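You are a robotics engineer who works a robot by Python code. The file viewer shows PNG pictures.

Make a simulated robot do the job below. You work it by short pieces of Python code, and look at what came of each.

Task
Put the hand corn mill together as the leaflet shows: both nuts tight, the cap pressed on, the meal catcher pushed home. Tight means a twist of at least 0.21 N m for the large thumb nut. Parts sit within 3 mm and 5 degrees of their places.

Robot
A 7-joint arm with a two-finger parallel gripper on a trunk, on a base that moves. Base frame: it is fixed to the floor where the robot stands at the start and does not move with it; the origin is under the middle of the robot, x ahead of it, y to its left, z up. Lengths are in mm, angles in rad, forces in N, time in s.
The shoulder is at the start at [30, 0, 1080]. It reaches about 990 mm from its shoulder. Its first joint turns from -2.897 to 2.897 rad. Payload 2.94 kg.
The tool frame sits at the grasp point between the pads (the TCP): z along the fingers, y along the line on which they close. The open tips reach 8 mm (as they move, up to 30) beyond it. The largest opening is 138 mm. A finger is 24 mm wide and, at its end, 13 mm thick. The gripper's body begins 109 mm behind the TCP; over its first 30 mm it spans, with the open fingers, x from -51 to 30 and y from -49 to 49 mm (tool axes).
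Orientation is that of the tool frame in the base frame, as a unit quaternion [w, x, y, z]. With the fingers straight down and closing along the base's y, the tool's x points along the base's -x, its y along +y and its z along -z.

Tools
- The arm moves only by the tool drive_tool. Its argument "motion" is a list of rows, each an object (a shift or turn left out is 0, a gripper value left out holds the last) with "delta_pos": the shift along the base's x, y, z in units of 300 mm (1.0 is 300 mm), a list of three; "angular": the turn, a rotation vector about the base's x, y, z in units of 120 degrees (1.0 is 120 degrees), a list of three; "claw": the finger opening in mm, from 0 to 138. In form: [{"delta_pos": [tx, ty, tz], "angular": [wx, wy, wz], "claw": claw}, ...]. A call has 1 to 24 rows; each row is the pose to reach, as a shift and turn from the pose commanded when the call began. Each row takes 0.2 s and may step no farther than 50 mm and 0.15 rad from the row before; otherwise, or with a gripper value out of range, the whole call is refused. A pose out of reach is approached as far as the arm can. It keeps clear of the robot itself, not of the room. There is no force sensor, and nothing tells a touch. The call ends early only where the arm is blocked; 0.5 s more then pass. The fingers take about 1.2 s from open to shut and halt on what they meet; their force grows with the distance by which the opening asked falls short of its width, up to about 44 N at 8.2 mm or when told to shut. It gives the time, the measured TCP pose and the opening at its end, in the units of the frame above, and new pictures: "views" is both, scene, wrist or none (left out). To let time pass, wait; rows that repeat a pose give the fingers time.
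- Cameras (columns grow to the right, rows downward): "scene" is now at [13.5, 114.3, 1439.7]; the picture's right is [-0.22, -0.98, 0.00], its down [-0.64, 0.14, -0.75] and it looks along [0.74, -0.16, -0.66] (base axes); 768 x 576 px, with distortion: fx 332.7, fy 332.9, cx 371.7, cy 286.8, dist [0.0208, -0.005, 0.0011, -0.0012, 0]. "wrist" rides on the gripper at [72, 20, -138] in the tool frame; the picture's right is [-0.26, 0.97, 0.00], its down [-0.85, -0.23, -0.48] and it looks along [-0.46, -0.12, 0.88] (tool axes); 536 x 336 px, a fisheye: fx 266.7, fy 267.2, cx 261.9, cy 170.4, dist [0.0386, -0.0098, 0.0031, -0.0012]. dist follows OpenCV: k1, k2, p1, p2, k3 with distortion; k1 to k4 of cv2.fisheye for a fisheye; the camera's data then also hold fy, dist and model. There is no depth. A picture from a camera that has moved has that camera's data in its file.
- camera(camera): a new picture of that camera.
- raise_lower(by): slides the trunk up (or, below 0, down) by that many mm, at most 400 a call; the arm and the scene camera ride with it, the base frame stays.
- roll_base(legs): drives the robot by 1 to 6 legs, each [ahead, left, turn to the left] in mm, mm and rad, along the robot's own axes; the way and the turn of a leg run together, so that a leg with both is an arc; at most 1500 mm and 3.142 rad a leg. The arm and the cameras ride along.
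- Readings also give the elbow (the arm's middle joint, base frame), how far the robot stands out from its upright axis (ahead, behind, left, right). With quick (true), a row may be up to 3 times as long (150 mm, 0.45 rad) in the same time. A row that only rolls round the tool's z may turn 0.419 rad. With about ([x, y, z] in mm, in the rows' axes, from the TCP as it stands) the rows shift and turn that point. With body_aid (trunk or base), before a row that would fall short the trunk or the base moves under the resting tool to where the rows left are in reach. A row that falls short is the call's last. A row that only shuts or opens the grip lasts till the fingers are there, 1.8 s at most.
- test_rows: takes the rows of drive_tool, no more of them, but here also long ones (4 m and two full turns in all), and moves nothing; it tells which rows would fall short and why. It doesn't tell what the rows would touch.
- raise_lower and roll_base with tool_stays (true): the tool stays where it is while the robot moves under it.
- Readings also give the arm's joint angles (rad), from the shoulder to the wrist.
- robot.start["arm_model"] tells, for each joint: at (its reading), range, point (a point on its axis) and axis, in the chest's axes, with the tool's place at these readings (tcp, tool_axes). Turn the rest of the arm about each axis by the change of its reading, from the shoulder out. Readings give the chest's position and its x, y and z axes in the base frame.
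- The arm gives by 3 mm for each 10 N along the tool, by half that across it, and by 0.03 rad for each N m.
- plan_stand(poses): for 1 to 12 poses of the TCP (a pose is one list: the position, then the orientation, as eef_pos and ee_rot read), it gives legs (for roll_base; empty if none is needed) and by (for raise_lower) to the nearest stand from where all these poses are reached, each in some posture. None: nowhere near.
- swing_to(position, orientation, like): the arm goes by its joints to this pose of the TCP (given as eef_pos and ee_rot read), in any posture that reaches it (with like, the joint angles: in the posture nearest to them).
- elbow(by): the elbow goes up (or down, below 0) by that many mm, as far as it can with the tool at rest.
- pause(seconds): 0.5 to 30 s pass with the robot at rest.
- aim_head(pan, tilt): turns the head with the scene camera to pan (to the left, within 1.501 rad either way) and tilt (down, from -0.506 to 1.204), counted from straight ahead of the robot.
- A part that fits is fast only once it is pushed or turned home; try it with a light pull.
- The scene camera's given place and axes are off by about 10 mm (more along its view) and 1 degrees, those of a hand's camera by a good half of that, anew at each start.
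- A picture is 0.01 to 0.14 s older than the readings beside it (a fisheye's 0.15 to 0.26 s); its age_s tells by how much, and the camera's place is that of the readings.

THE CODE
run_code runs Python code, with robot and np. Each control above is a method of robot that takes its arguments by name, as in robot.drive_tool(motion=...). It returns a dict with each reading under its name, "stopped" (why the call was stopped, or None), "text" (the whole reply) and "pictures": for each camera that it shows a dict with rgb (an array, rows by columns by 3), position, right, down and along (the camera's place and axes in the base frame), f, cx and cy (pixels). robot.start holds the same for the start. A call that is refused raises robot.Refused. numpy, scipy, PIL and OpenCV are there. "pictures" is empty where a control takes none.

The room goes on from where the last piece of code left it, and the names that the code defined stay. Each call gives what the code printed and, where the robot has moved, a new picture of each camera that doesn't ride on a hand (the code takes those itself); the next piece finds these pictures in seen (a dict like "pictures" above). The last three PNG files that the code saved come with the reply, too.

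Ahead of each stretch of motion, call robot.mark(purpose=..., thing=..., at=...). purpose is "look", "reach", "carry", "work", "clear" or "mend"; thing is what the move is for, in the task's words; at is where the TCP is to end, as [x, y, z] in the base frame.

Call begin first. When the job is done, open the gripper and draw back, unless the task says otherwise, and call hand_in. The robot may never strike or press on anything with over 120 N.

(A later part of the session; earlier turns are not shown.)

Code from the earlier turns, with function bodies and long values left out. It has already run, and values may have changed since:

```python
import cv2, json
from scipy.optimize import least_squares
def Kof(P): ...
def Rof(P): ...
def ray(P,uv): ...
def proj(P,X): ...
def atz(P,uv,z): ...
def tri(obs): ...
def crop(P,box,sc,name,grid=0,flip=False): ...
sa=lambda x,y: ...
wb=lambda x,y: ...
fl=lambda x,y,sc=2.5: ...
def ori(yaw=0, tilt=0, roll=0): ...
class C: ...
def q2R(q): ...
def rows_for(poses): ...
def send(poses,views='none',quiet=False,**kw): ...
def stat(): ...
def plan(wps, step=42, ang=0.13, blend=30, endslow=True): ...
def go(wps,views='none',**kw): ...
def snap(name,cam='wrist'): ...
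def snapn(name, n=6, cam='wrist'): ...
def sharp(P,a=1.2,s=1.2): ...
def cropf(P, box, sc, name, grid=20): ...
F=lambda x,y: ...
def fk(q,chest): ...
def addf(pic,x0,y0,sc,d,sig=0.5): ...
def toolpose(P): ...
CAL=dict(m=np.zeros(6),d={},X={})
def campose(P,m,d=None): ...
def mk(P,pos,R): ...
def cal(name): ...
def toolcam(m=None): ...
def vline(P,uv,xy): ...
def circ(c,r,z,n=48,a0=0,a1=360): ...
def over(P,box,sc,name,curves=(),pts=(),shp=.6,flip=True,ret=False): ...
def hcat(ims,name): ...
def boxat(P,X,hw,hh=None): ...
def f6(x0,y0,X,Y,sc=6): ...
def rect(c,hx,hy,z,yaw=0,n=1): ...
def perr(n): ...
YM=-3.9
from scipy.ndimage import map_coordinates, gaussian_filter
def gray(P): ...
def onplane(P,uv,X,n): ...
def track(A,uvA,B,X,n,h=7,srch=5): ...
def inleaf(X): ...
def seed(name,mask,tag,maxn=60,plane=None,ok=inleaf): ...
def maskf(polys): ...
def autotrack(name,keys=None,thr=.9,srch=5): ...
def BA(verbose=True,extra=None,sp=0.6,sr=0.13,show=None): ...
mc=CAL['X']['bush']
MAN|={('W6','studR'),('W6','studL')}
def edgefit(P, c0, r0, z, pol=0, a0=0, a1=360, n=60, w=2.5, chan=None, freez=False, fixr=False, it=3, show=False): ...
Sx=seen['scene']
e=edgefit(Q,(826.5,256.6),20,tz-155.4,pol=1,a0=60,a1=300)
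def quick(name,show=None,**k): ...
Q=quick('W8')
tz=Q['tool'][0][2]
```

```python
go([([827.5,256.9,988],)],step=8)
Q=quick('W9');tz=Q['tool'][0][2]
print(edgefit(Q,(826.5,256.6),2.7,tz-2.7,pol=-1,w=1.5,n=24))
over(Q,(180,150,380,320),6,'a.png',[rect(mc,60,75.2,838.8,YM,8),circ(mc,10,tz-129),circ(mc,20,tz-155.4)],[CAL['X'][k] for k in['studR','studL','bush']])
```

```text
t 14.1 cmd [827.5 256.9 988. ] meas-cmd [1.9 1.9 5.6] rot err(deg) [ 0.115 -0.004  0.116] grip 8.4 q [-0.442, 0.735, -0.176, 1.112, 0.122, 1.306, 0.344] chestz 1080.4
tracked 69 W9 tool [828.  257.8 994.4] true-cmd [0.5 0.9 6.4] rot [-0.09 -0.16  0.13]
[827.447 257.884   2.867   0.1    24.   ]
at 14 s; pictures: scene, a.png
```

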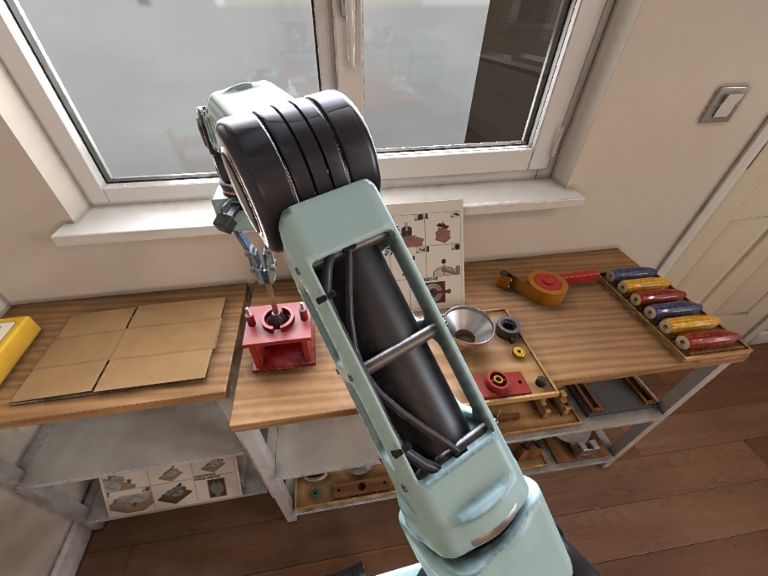

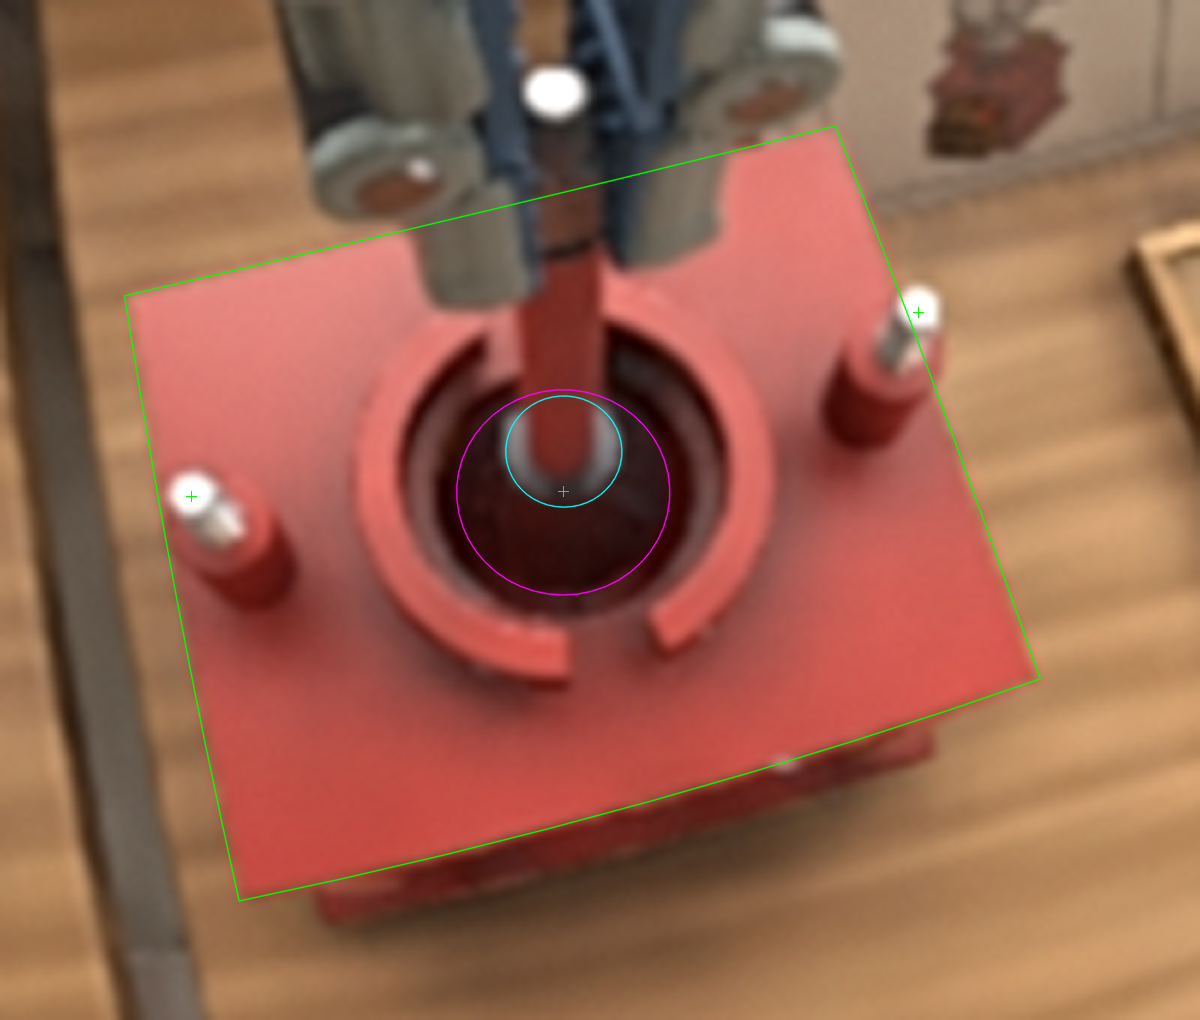

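```python
def jointcirc(views,c0,r0,z0,pol=0,w=3,n=60,chan=None,it=4,fixz=False,fixr=False,ret=False):
    # views: list of (picture, a0, a1); fits centre, height and radius of a level circle
    x=np.array([c0[0],c0[1],z0,r0],float)
    for itn in range(it):
        E=[]
        for P,a0,a1 in views:
            im=P['rgb'].astype(np.float32);a=np.radians(np.linspace(a0,a1,n,endpoint=False));ww=w if itn<2 else max(w*.6,1.5);ds=np.arange(-ww,ww+.01,.1);uvs=[]
            for t in a:
                X=np.c_[x[0]+np.cos(t)*(x[3]+ds),x[1]+np.sin(t)*(x[3]+ds),np.full(len(ds),x[2])];uv=proj(P,X)
                if uv.min()<1 or uv[:,0].max()>im.shape[1]-2 or uv[:,1].max()>im.shape[0]-2: continue
                v=np.stack([cv2.remap(im[...,j],uv[:,0].astype(np.float32)[None],uv[:,1].astype(np.float32)[None],cv2.INTER_CUBIC)[0] for j in range(3)],1)
                g=np.gradient(gaussian_filter(v,(3,0),mode='nearest'),axis=0)
                g=np.linalg.norm(g,axis=1) if pol==0 else pol*(g@np.array(chan if chan is not None else [.33,.33,.33]))
                j=g.argmax()
                if 3<j<len(ds)-4 and g[j]>0: uvs.append(uv[j])
            if len(uvs)>1: E.append((P['position'],ray(P,np.array(uvs))))
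        def f(y):
            z=z0 if fixz else y[2];rr=r0 if fixr else y[3]
            return np.r_[np.concatenate([np.linalg.norm(o[:2]+d[:,:2]*((z-o[2])/d[:,2])[:,None]-y[:2],axis=1)-rr for o,d in E]),(y[2]-z0)*(1 if fixz else .01),(y[3]-r0)*(1 if fixr else .01)]
        s=least_squares(f,x,loss='cauchy',f_scale=.35);x=s.x
    return np.r_[x,np.median(np.abs(s.fun)),len(s.fun)]
hp=tri([(cal('W3'),f6(360,155,704,492,7)),(cal('W1'),f6(320,100,678,338))]);print('hopper',hp)
rg=tri([(cal('W2'),f6(290,230,1262,260)),(cal('W3'),f6(360,155,935,332,7)),(cal('W1'),f6(320,100,838,302))]);print('ring',rg)
H=jointcirc([(cal('W3'),-150,60),(cal('W1'),-150,60),(cal('W2'),-120,100),(cal('W6'),-150,60)],hp[0],58,hp[0][2],w=4);print(H)
cv=[circ(H,H[3],H[2]),circ(rg[0],27,rg[0][2]),circ(rg[0],27,746)]
hcat([over(cal(n),boxat(cal(n),[750,-250,790],70,65),5,'',cv,ret=True) for n in['W2','W3','W6']],'a.png')
crop(seen['scene'],(440,295,570,405),10,'b.png',10)
```

```text
hopper (array([ 738.34 , -188.98 ,  813.481]), array([0.585, 0.378]))
ring (array([ 747.053, -312.282,  776.538]), array([0.426, 0.275, 0.085]))
[ 738.883 -187.388  811.152   58.772    0.627  238.   ]
at 14 s; pictures: a.png, b.png
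```

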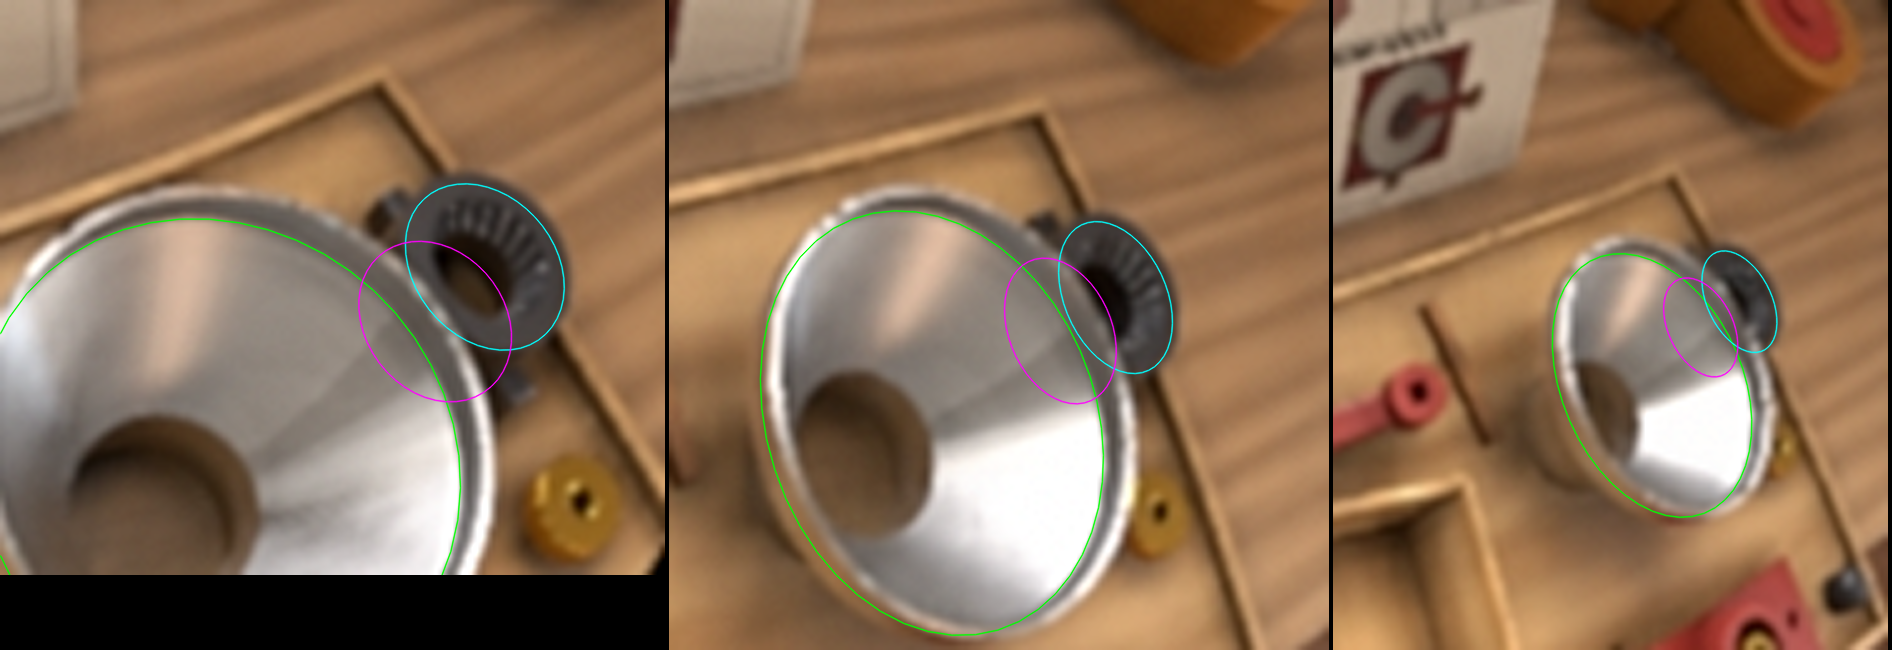

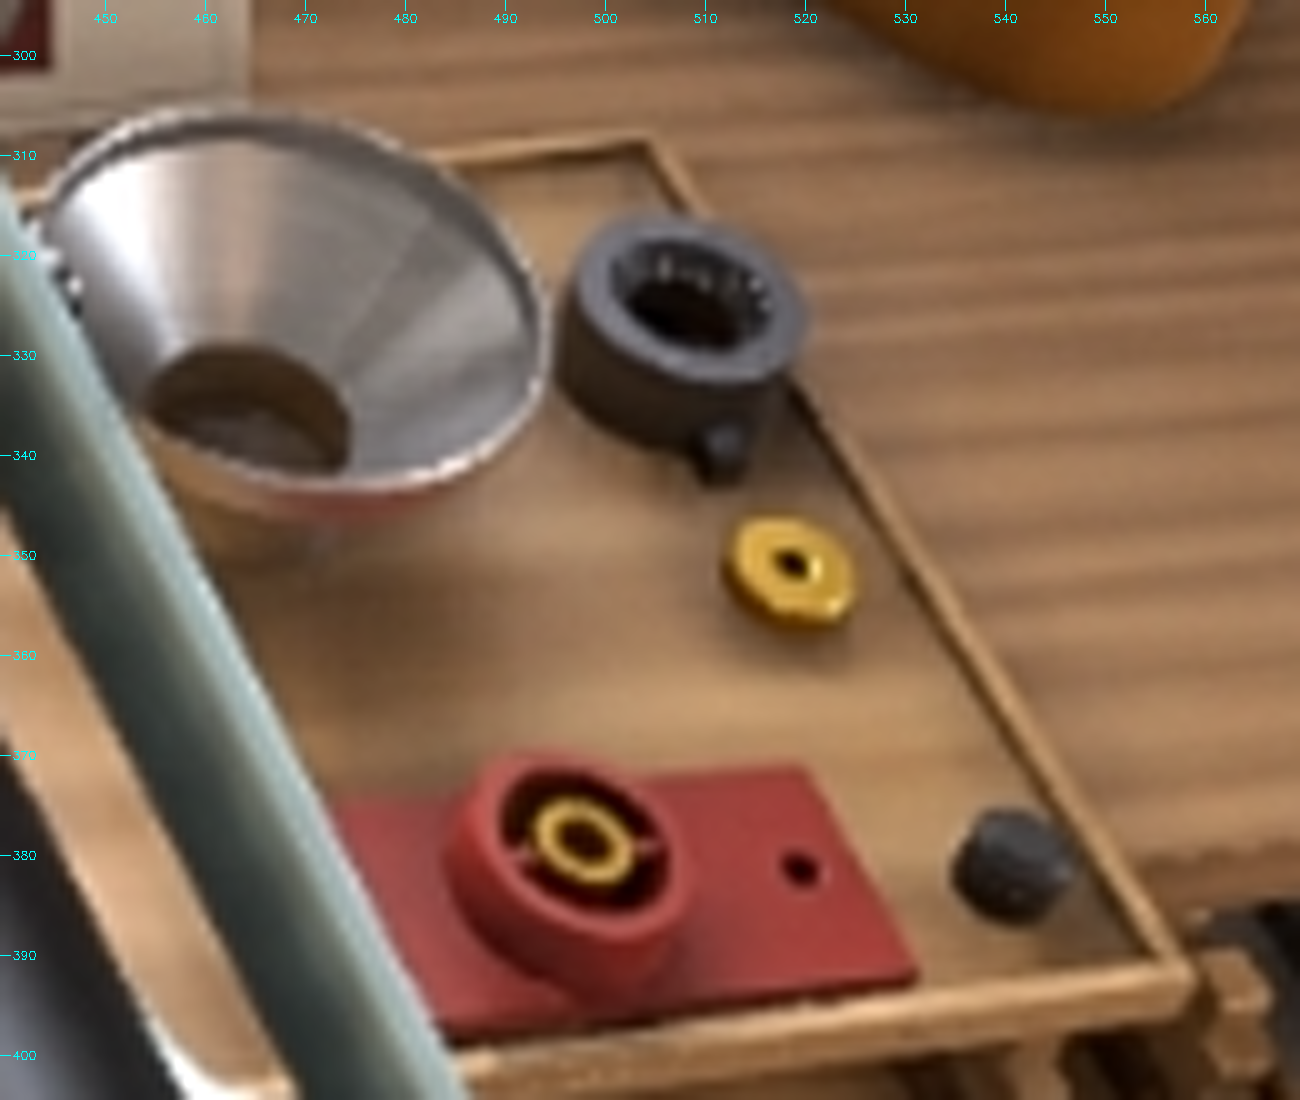

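```python
robot.mark(purpose='clear',thing='shaft with grinding cone',at=[827,257,1045])
send([(np.array([827.2,256.6,993.5]),C.R,None),(np.array([827.2,256.6,993.5]),C.R,28)],quiet=True)
pl=plan([([827,256.6,1048],None,34),([790,0,1000],None,60),([747,-313,900],None,80),([747,-313,860],None,80)],blend=40)
robot.mark(purpose='reach',thing='burr ring',at=[747,-313,795])
send(pl)
Q=quick('W10')
over(Q,(0,0,536,336),3,'a.png',cv,[CAL['X'][k] for k in['tBR','nutR','crank','dBR']])
```

```text
t 19.3 cmd [ 747. -313.  860.] meas-cmd [-1.7  0.3  0.3] rot err(deg) [0.    0.    0.116] grip 83.1 q [0.494, 0.88, -0.246, 1.257, 0.223, 1.03, -0.703] chestz 1079.5
tracked 24 W10 tool [ 745.8 -313.6  860.6] true-cmd [-1.2 -0.6  0.6] rot [-0.08 -0.01  0.14]
at 19 s; pictures: scene, a.png
```

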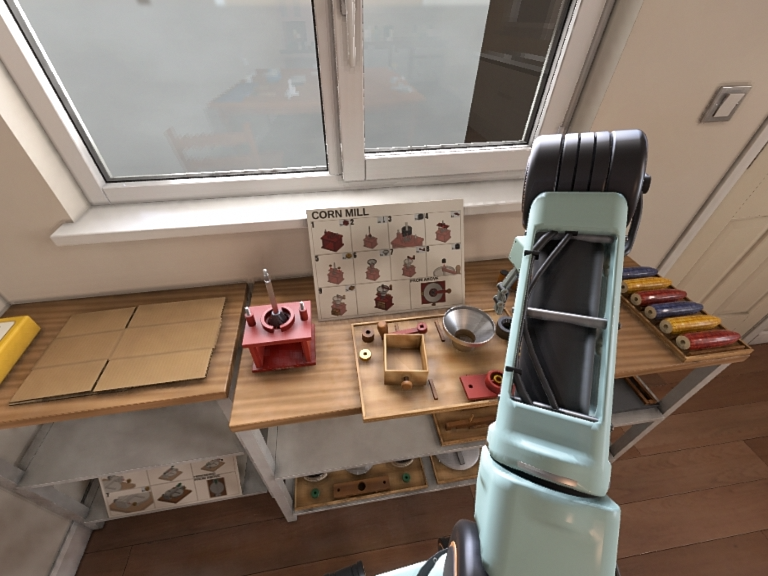

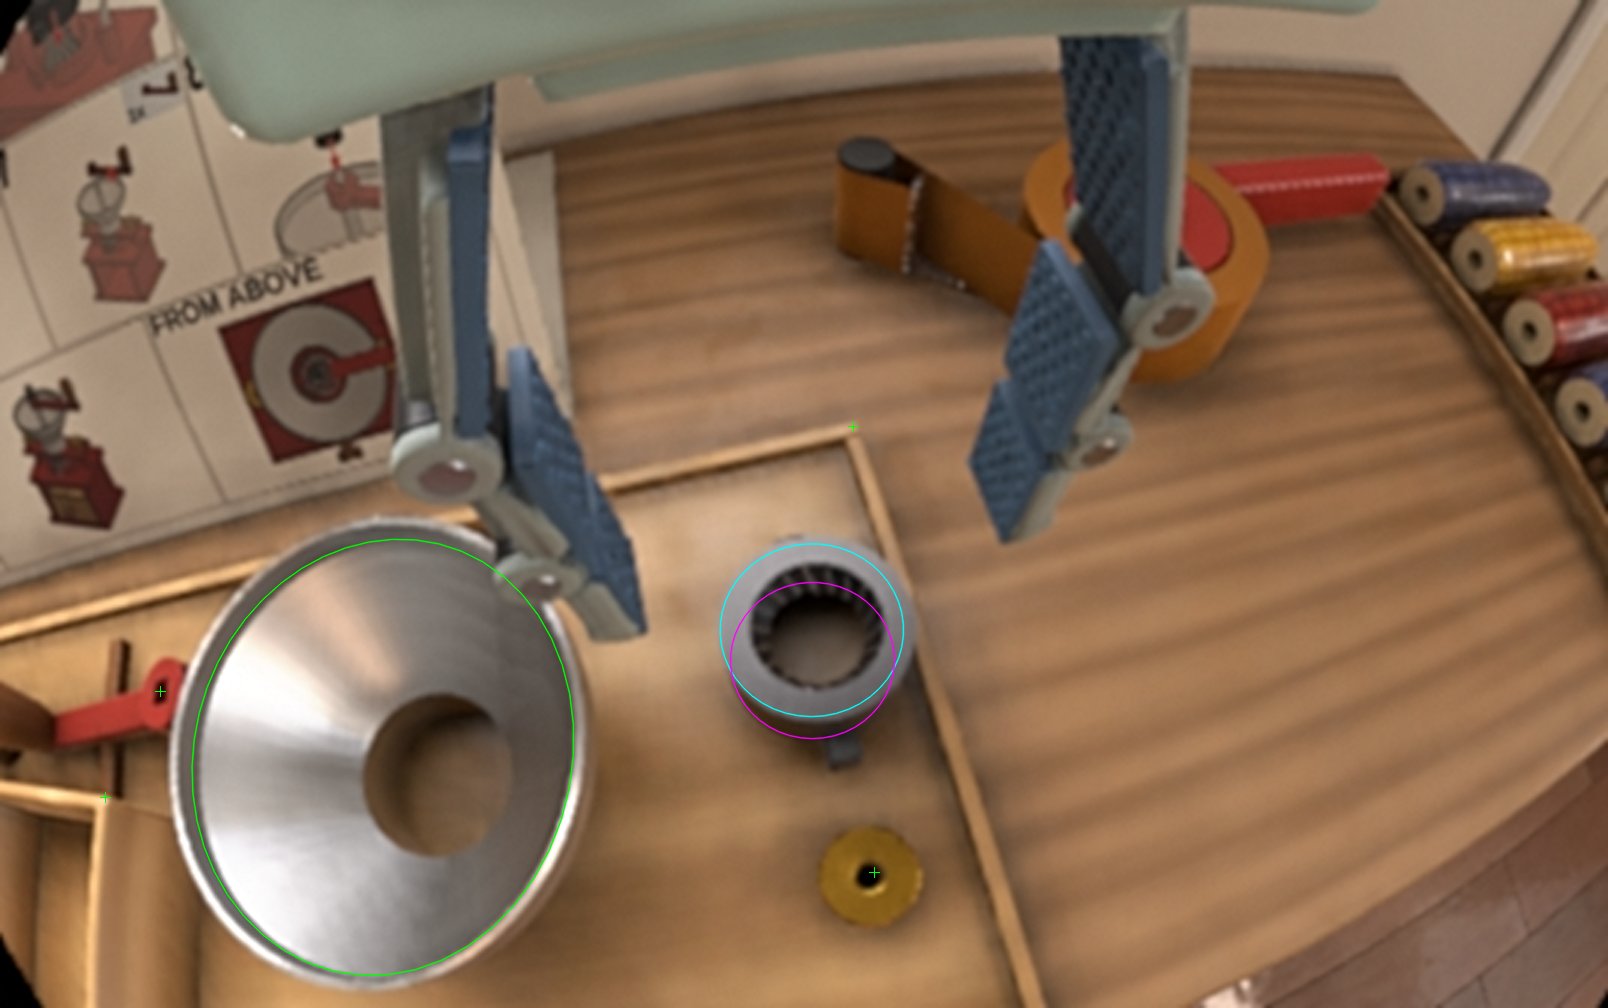

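```python
addf('W10',0,0,3,dict(nutR=(870,877),tBR=(853,424),crank=(162,693)),.7);MAN|={('W10','nutR'),('W10','tBR'),('W10','crank')}
BA(show=['W10','nutR','tBR','crank','bush']);perr('W10')
Q=cal('W10')
print(jointcirc([(Q,0,360),(cal('W2'),-120,60),(cal('W3'),-120,10)],(747,-313.5),29,778,w=2.5))
RI=jointcirc([(Q,0,360),(cal('W2'),0,360)],(747,-313.5),19.5,778,w=2.5,pol=1);print(RI)
H=jointcirc([(Q,0,360),(cal('W3'),0,360),(cal('W1'),0,360),(cal('W2'),-120,100)],(738,-186),61,820,w=2.5,pol=-1);print('hopper',H)
cv=[circ(RI,RI[3],RI[2]),circ(RI,29,RI[2]),circ(RI,29,746),circ(H,H[3],H[2])]
hcat([over(cal(n),boxat(cal(n),[745,-314,765],hw,hh),sc,'',cv,ret=True) for n,hw,hh,sc in[('W10',45,55,9),('W2',35,40,11)]],'a.png')
hcat([over(cal(n),boxat(cal(n),[745,-314,765],hw,hh),sc,'',[],ret=True) for n,hw,hh,sc in[('W10',45,55,9),('W2',35,40,11)]],'b.png')
print([[int(v) for v in boxat(cal(n),[745,-314,765],hw,hh)] for n,hw,hh,sc in[('W10',45,55,9),('W2',35,40,11)]])
```

```text
W10 26 med 0.10 d [ 0.39 -0.19 -0.05 -0.03 -0.01  0.  ] []
mount [ 3.91  0.47 -1.34  0.28 -0.48  0.04] +- [0.48 0.39 0.6  0.08 0.13 0.08] dropped 0 tool 0.7
  bush [826.9 256.6 838.4] [0.8 0.9 1.2]
  crank [785.9 -89.6 780.7] [0.7 0.6 1. ]
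  tBR [ 823.7 -354.3  753.5] [0.9 1.2 1.3]
  nutR [ 674.6 -305.1  759.9] [0.8 0.9 1.4]
W10 tool [ 745.9 -313.6  860.6] true-cmd [-1.1 -0.6  0.6] rot [-0.05 -0.01  0.14]
[ 747.137 -313.97   776.789   29.142    0.32   178.   ]
[ 746.806 -313.768  777.751   19.645    0.281  113.   ]
hopper [ 738.815 -189.066  819.091   62.426    0.394  227.   ]
[[227, 159, 317, 269], [462, 237, 532, 317]]
at 19 s; pictures: a.png, b.png
```

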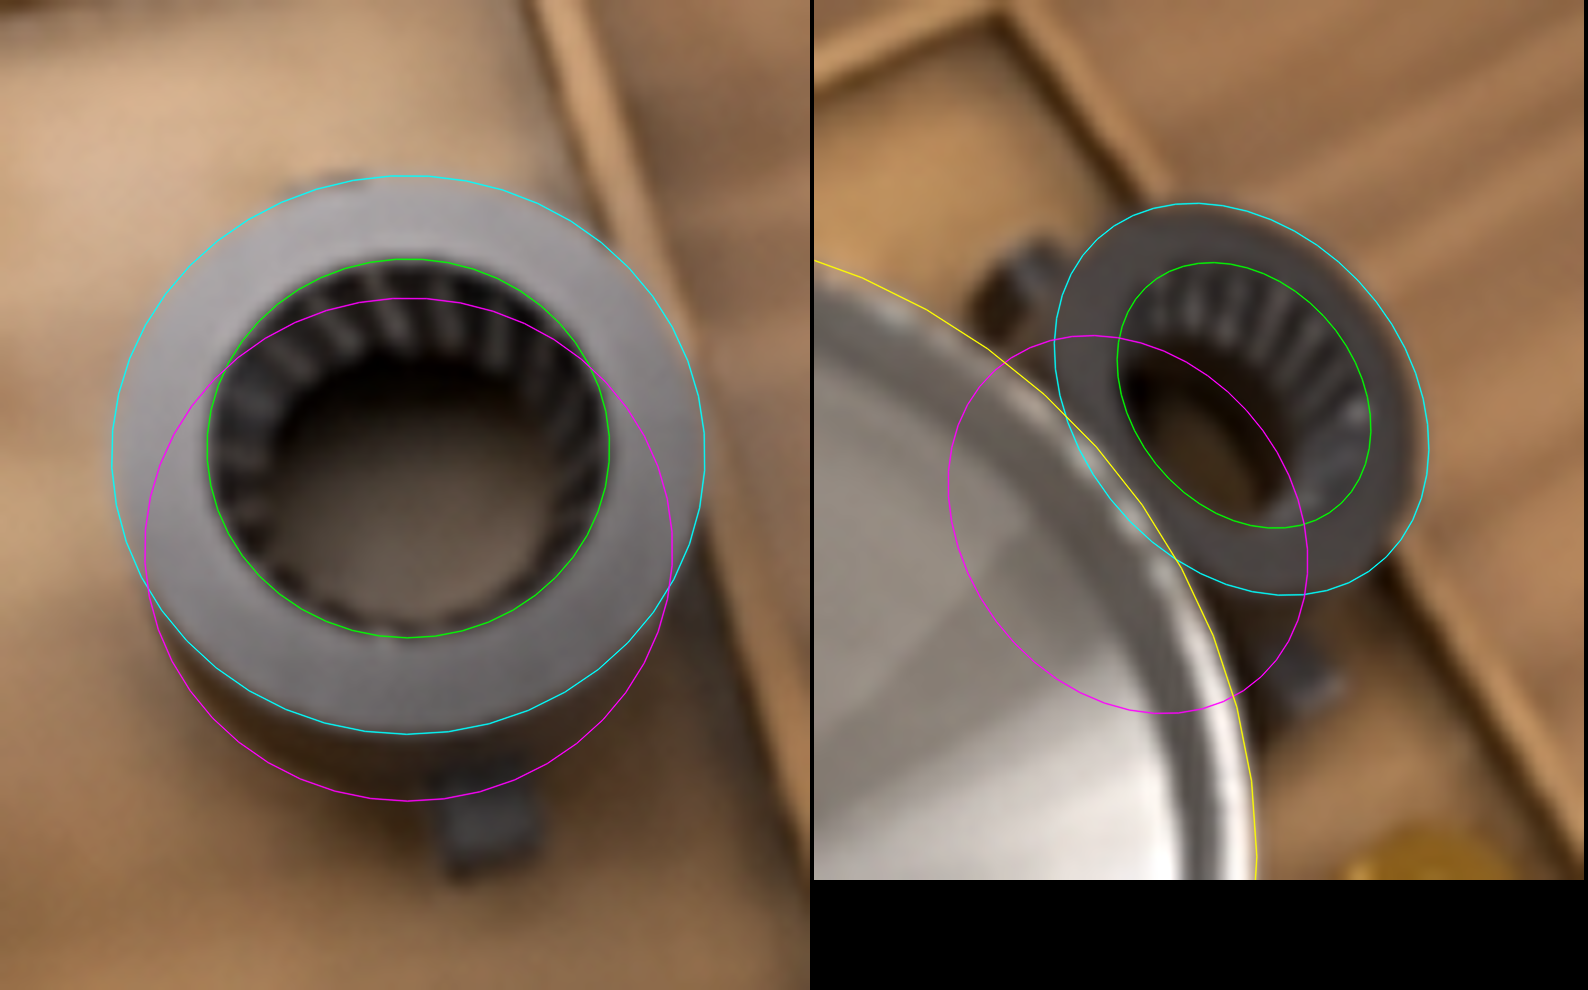

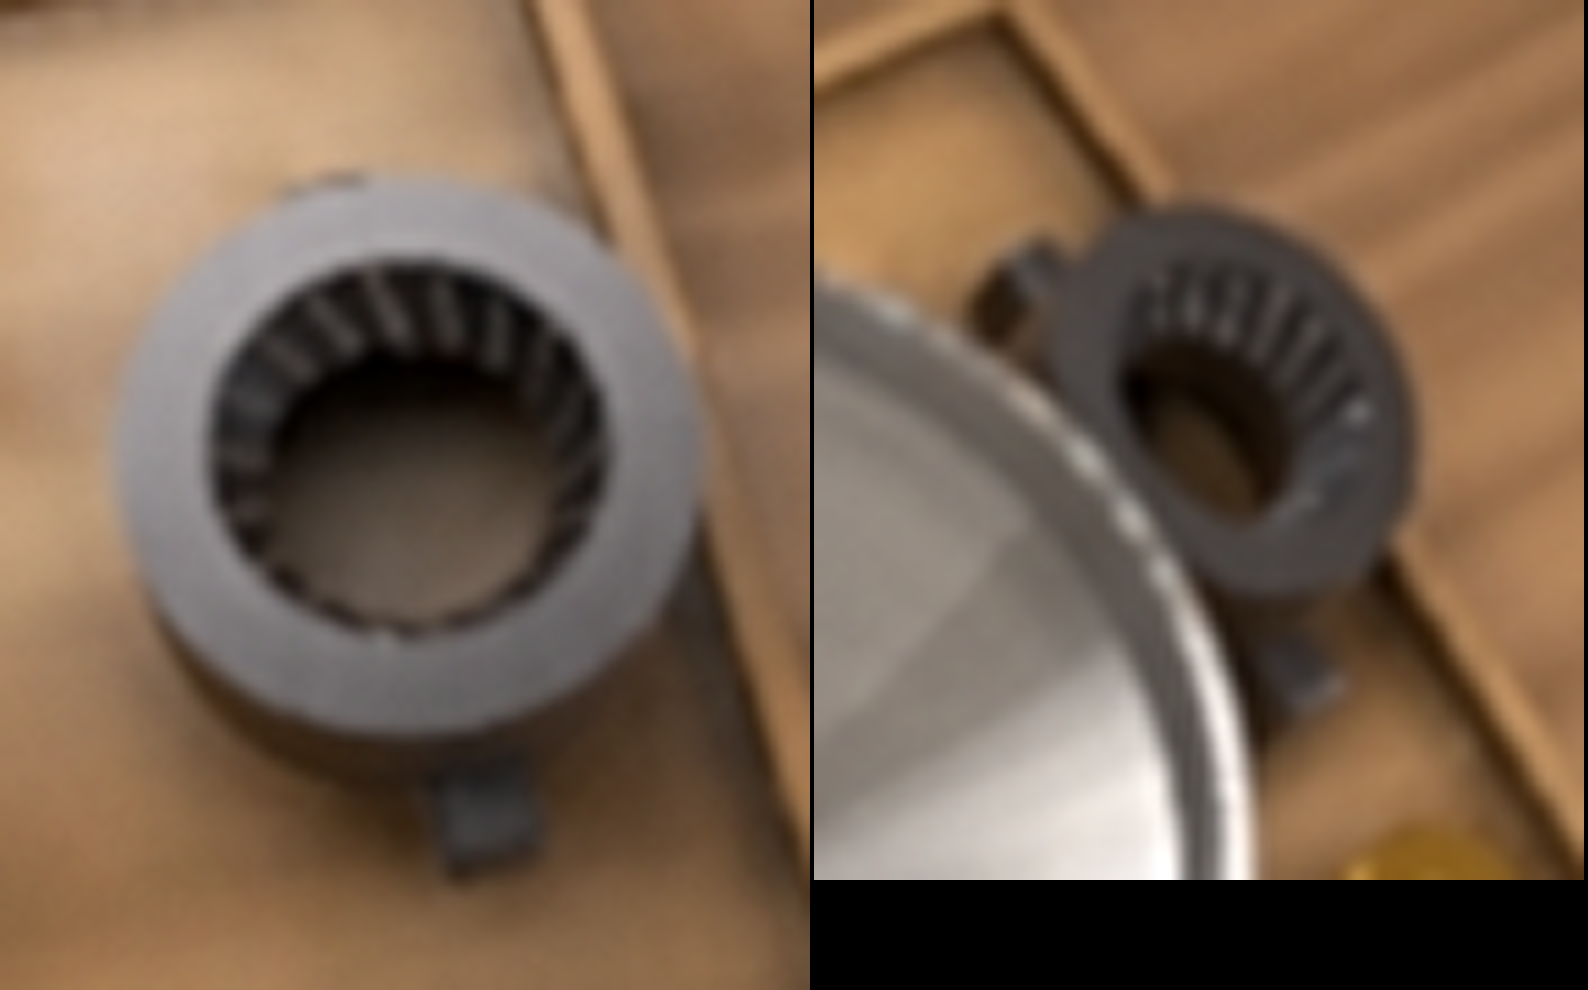

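```python
ln=tri([(cal('W10'),f6(227,159,488,815,9)),(cal('W2'),f6(462,237,489,678,11))]);print(ln)
zl=ln[0][2]
a=atz(cal('W10'),f6(227,159,493,848,9),zl);b=atz(cal('W10'),f6(227,159,322,183,9),zl);print(a,b,np.degrees(np.arctan2(*(b-a)[[1,0]])),np.degrees(np.arctan2(*(RI[:2]-a[:2])[[1,0]])))
print(atz(cal('W10'),f6(227,159,443,858,9),zl),atz(cal('W10'),f6(227,159,543,838,9),zl),atz(cal('W2'),f6(462,237,221,268,11),zl))
mc=CAL['X']['bush']
vs=[(cal(n),20,160) for n in['W3','W4','W6','W8','W9']]+[(cal(n),200,340) for n in['W3','W4','W6','W8','W9']]
CI=jointcirc(vs,mc,30,853,w=2.5,pol=1);CO=jointcirc(vs,mc,37,853,w=2.5,pol=-1);print('collar',CI,CO)
Q=cal('W9');print('slot',atz(Q,f6(180,150,569,680),CI[2]),atz(Q,f6(180,150,669,652),CI[2]),atz(Q,f6(180,150,567,635),CI[2]),atz(Q,f6(180,150,648,612),CI[2]))
T=toolcam()
def tx(uv,x): d=ray(T,uv);return T['position']+d*(x-T['position'][0])/d[0]
for nm,uv in [('prox knuckle',(447,462)),('its outer',(391,462)),('dist knuckle',(538,578)),('outer',(494,580)),('tip outer',(592,640)),('tip inner',(647,632)),('R prox',(1170,308)),('R prox outer',(1214,296)),('R dist outer',(1133,432)),('Rtip',(1006,544))]: print(nm,tx(f6(0,0,*uv,3),12 if 'ip' in nm else 13))
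print(robot.pause.__doc__ if hasattr(robot,'pause') else '')
over(cal('W4'),(0,190,150,320),8,'a.png',[circ(CI,CI[3],CI[2]),circ(CO,CO[3],CO[2]),circ(CO,CO[3],838.6),circ(CI,CI[3],838.6)])
```

```text
(array([ 713.242, -310.731,  757.89 ]), array([0.161, 0.1  ]))
[ 709.74  -310.049  757.89 ] [ 785.656 -316.895  757.89 ] -5.152773005227398 -5.729264452904156
[ 710.414 -305.     757.89 ] [ 709.042 -315.111  757.89 ] [ 781.946 -316.577  757.89 ]
collar [826.758 256.484 854.595  29.515   0.3   595.   ] [826.624 256.333 854.821  37.628   0.398 574.   ]
slot [790.432 268.06  854.595] [789.353 250.252 854.595] [797.999 265.807 854.595] [797.212 251.247 854.595]
prox knuckle [ 13.     54.227 -53.642]
its outer [ 13.     61.115 -56.761]
dist knuckle [ 13.     53.606 -14.687]
outer [ 13.     60.717 -17.741]
tip outer [12.    53.121 21.531]
tip inner [12.    41.36  24.249]
R prox [ 13.    -52.478 -53.212]
R prox outer [ 13.    -60.7   -54.373]
R dist outer [ 13.    -59.568 -15.999]
Rtip [ 12.    -41.927  25.665]
None
at 19 s; pictures: a.png
```

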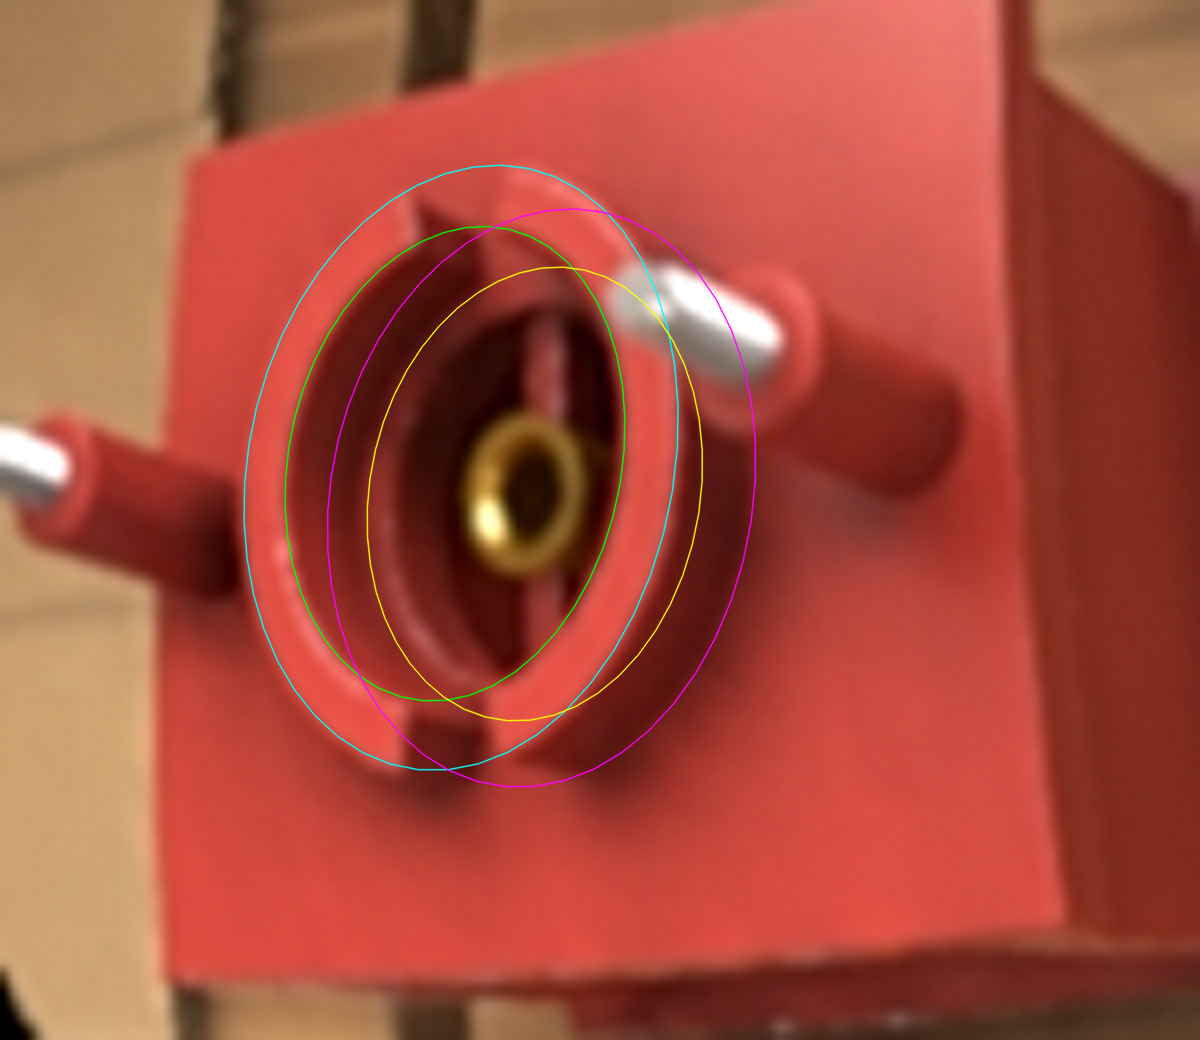

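```python
_plan=plan
def plan(wps,**k):
    out=_plan(wps,**k);last=C.claw;res=[];fin=[o[2] for o in out if o[2] is not None]
    for i,(p,R,c) in enumerate(out):
        if c is not None:
            if abs(c-fin[-1])<4 and all(abs(o[2]-fin[-1])<4 for o in out[i:]): c=fin[-1]
            if abs(c-last)<3.5 and c!=fin[-1]: c=last
            last=c
        res.append((p,R,c))
    return res
go([([747.6,-313.4,835],ori(-5.3),70),([747.6,-313.4,794.8],None,70)],step=25)
Q=quick('W11')
RI2=jointcirc([(Q,0,360),(cal('W10'),0,360),(cal('W2'),0,360)],RI,19.5,777.7,w=2,pol=1);print(RI2, Q['tool'][1].inv().apply(RI2[:3]-Q['tool'][0]))
over(Q,(120,90,400,300),5,'a.png',[circ(RI2,RI2[3],RI2[2]),circ(RI2,29,RI2[2]),circ(H,H[3],H[2])])
```

```text
t 20.5 cmd [ 747.6 -313.4  794.8] meas-cmd [1.  0.1 1.3] rot err(deg) [ 0.224 -0.125  0.256] grip 70.4 q [0.501, 0.983, -0.229, 1.258, 0.241, 0.927, -0.686] chestz 1079.5
tracked 14 W11 tool [ 748.6 -313.   796. ] true-cmd [1.  0.4 1.2] rot [ 0.23 -0.06  0.18]
[ 746.72  -313.723  777.85    19.602    0.193  172.   ] [ 1.825 -0.926 18.151]
at 21 s; pictures: scene, a.png
```

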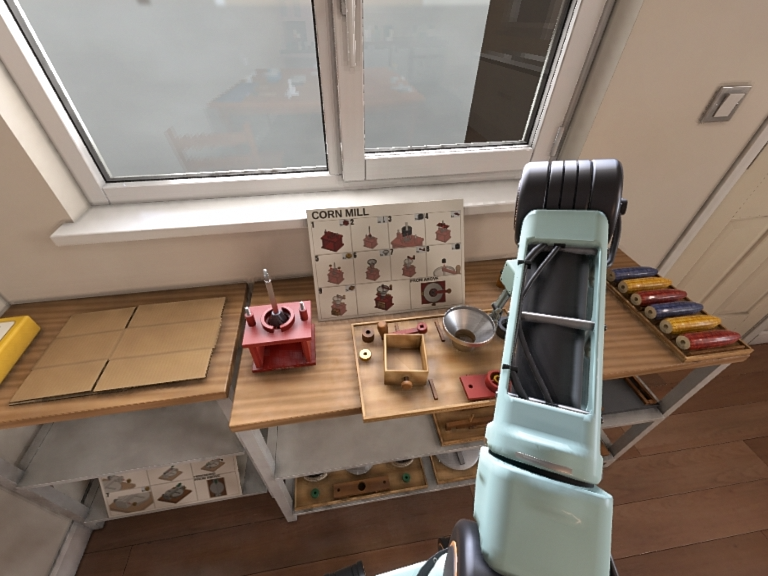

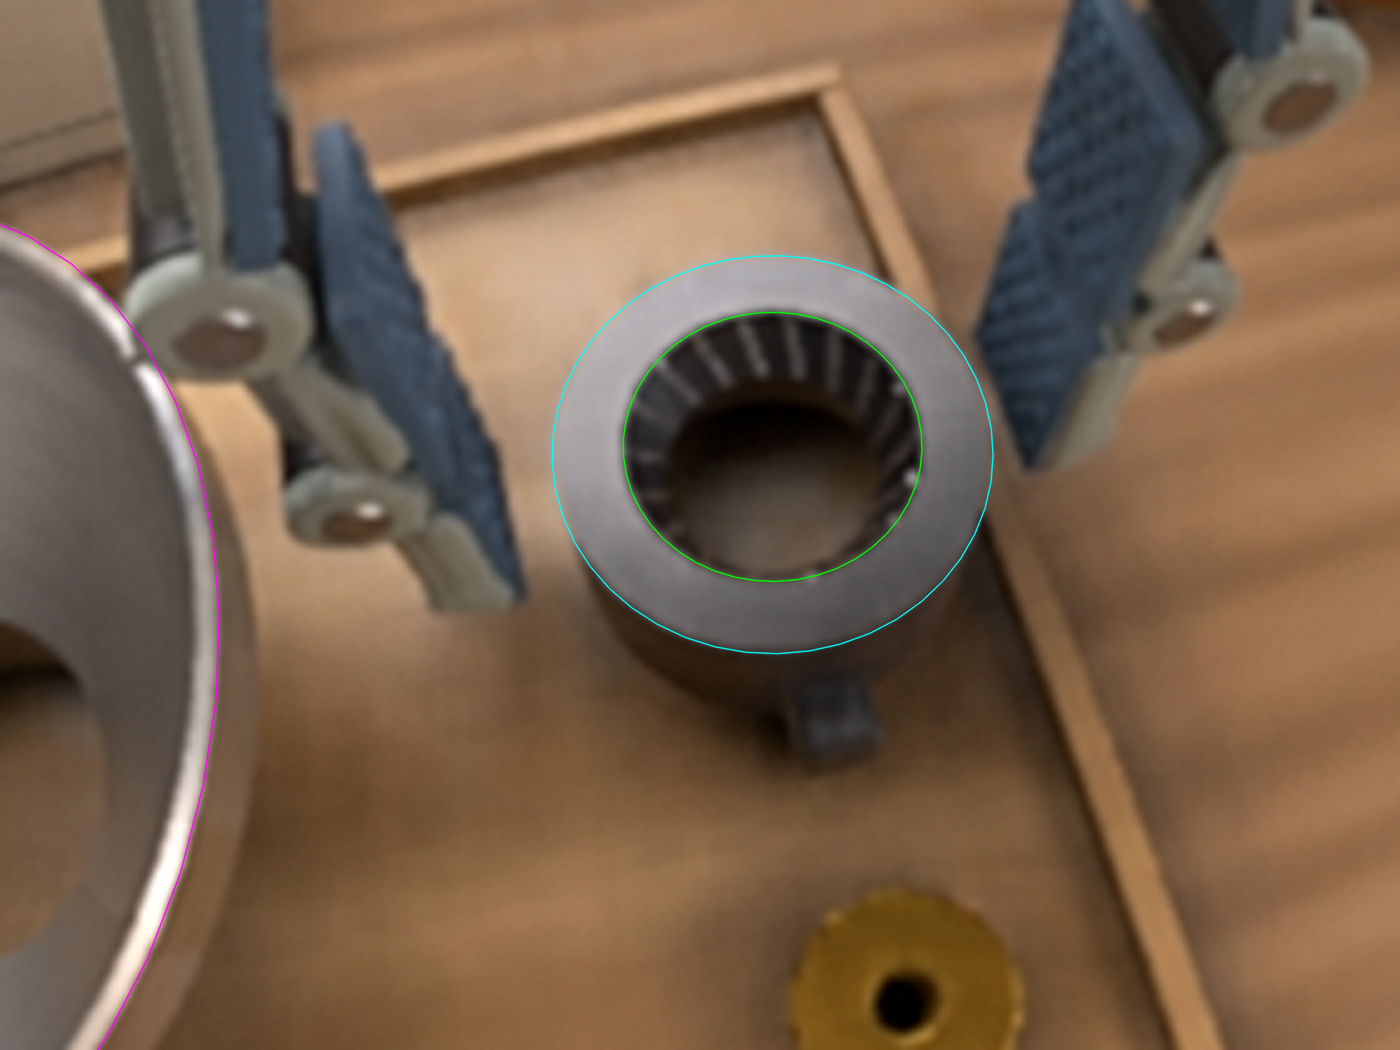

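```python
p=C.p+[-1.5,-.7,-1.2]
send([(p,C.R,64),(p,C.R,40)])
Q=quick('W12')
RI3=jointcirc([(Q,0,360)],RI2,19.6,777.85,w=2,pol=1,fixz=True);ringT=Q['tool'][1].inv().apply(RI3[:3]-Q['tool'][0]);print(RI3,ringT)
assert 52<C.last['gripper_width']<60
robot.mark(purpose='carry',thing='burr ring',at=[827,257,887])
go([([746,-314,880],),([790,40,1060],),([826.7,256.5,1065],ori(YM))],blend=50)
Q=quick('W13')
RI4=jointcirc([(Q,0,360)],(826.7,256.5),19.6,Q['tool'][0][2]-ringT[2],w=3,pol=1,fixr=True);print(RI4,Q['tool'][1].inv().apply(RI4[:3]-Q['tool'][0]))
over(Q,(160,90,400,320),5,'a.png',[circ(RI4,RI4[3],RI4[2]),circ(RI4,29,RI4[2]),circ(mc,3,992),rect(mc,60,75.2,838.8,YM,8)])
```

```text
t 21.2 cmd [ 746.1 -314.1  793.6] meas-cmd [0.7 0.8 1.7] rot err(deg) [ 0.218 -0.24   0.256] grip 56.6 q [0.504, 0.983, -0.229, 1.262, 0.243, 0.923, -0.689] chestz 1079.5
tracked 13 W12 tool [ 746.7 -314.   795.1] true-cmd [0.6 0.1 1.5] rot [ 0.13 -0.1   0.18]
[ 746.828 -313.643  777.85    19.636    0.106   62.   ] [-0.044  0.295 17.245]
t 25.6 cmd [ 826.7  256.5 1065. ] meas-cmd [-0.8 -0.4  0.5] rot err(deg) [0.004 0.115 0.001] grip 56.6 q [-0.417, 0.703, -0.148, 0.955, 0.096, 1.491, 0.363] chestz 1080.3
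tracked 64 W13 tool [ 827.2  256.4 1065.8] true-cmd [ 0.5 -0.1  0.8] rot [-0.06  0.1   0.16]
[ 827.03   256.692 1048.855   19.6      0.11    62.   ] [ 0.167  0.292 16.932]
at 26 s; pictures: scene, a.png
```

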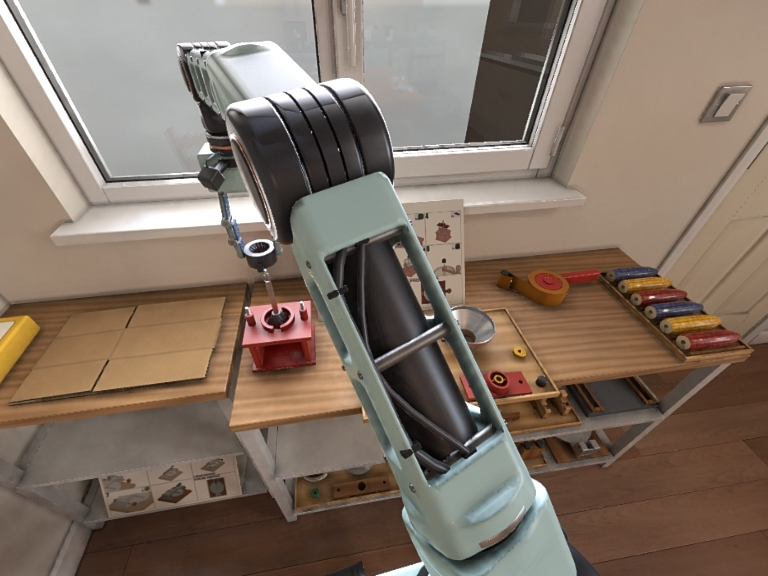

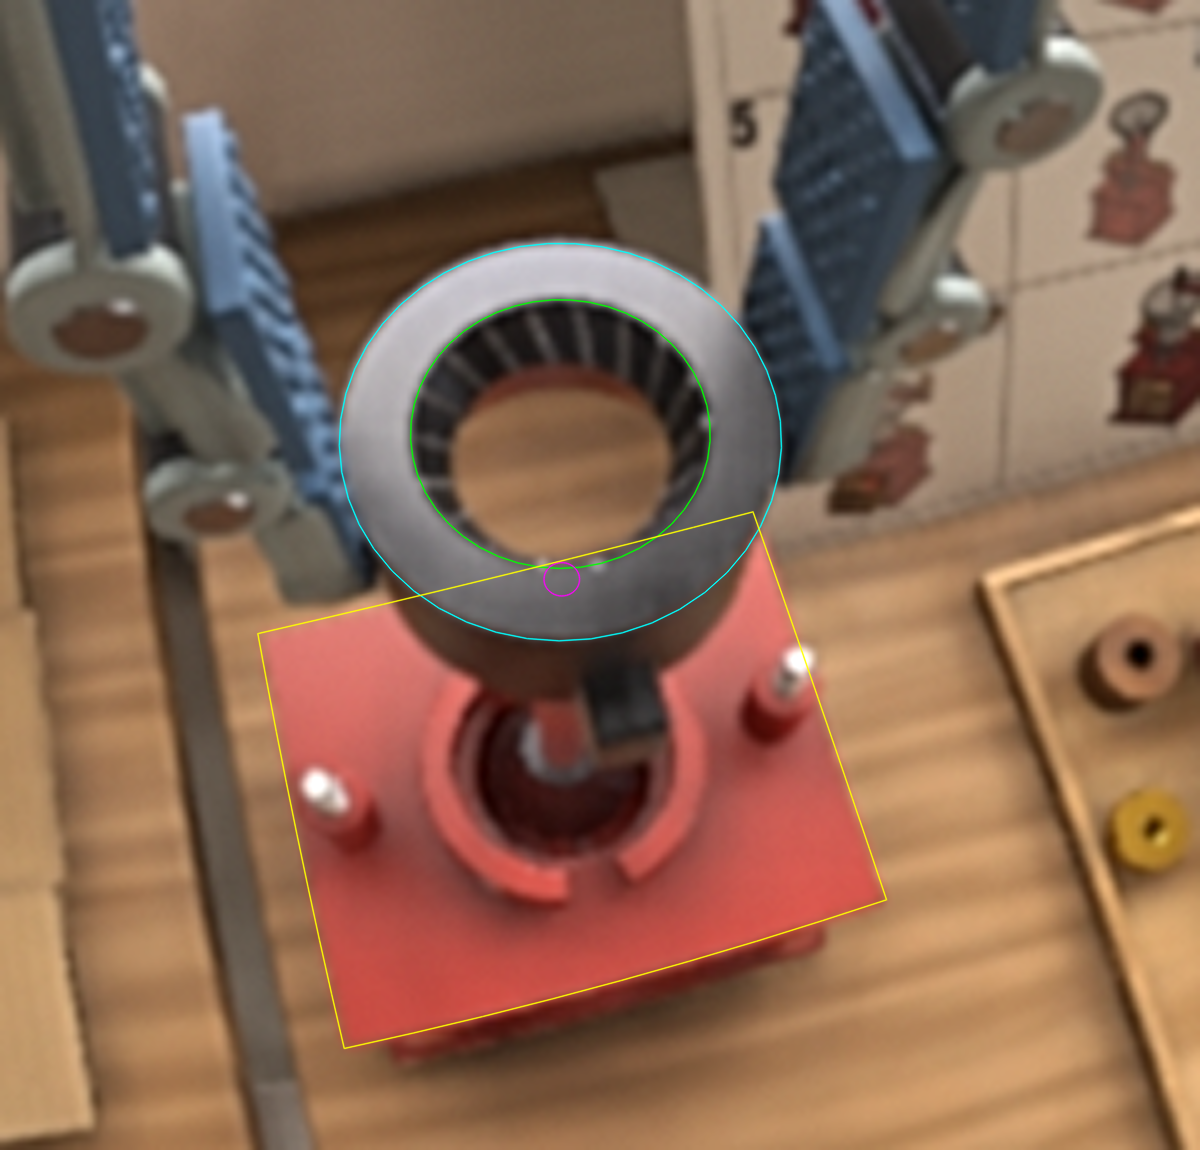

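```python
go([([826.5,256.4,911],)],step=30)
Q=quick('W14')
RI4=jointcirc([(Q,0,360)],(826.7,256.5),19.6,Q['tool'][0][2]-ringT[2],w=3,pol=1,fixr=True,fixz=True);print(RI4,Q['tool'][1].inv().apply(RI4[:3]-Q['tool'][0]))
over(Q,(160,20,400,300),4.5,'a.png',[circ(RI4,29,RI4[2]),circ(RI4,29,RI4[2]-33),circ(CI,CI[3],CI[2]),circ(mc,3,992),rect(mc,60,75.2,838.8,YM,8)])
```

```text
t 27.3 cmd [826.5 256.4 911. ] meas-cmd [-0.9  2.3  0.8] rot err(deg) [0.004 0.115 0.001] grip 56.6 q [-0.442, 0.799, -0.161, 1.236, 0.129, 1.117, 0.339] chestz 1080.2
tracked 49 W14 tool [826.4 258.  912.7] true-cmd [-0.1  1.6  1.7] rot [-0.14 -0.01  0.03]
[826.472 258.103 895.434  19.6     0.189  62.   ] [-0.06   0.162 17.245]
at 27 s; pictures: scene, a.png
```

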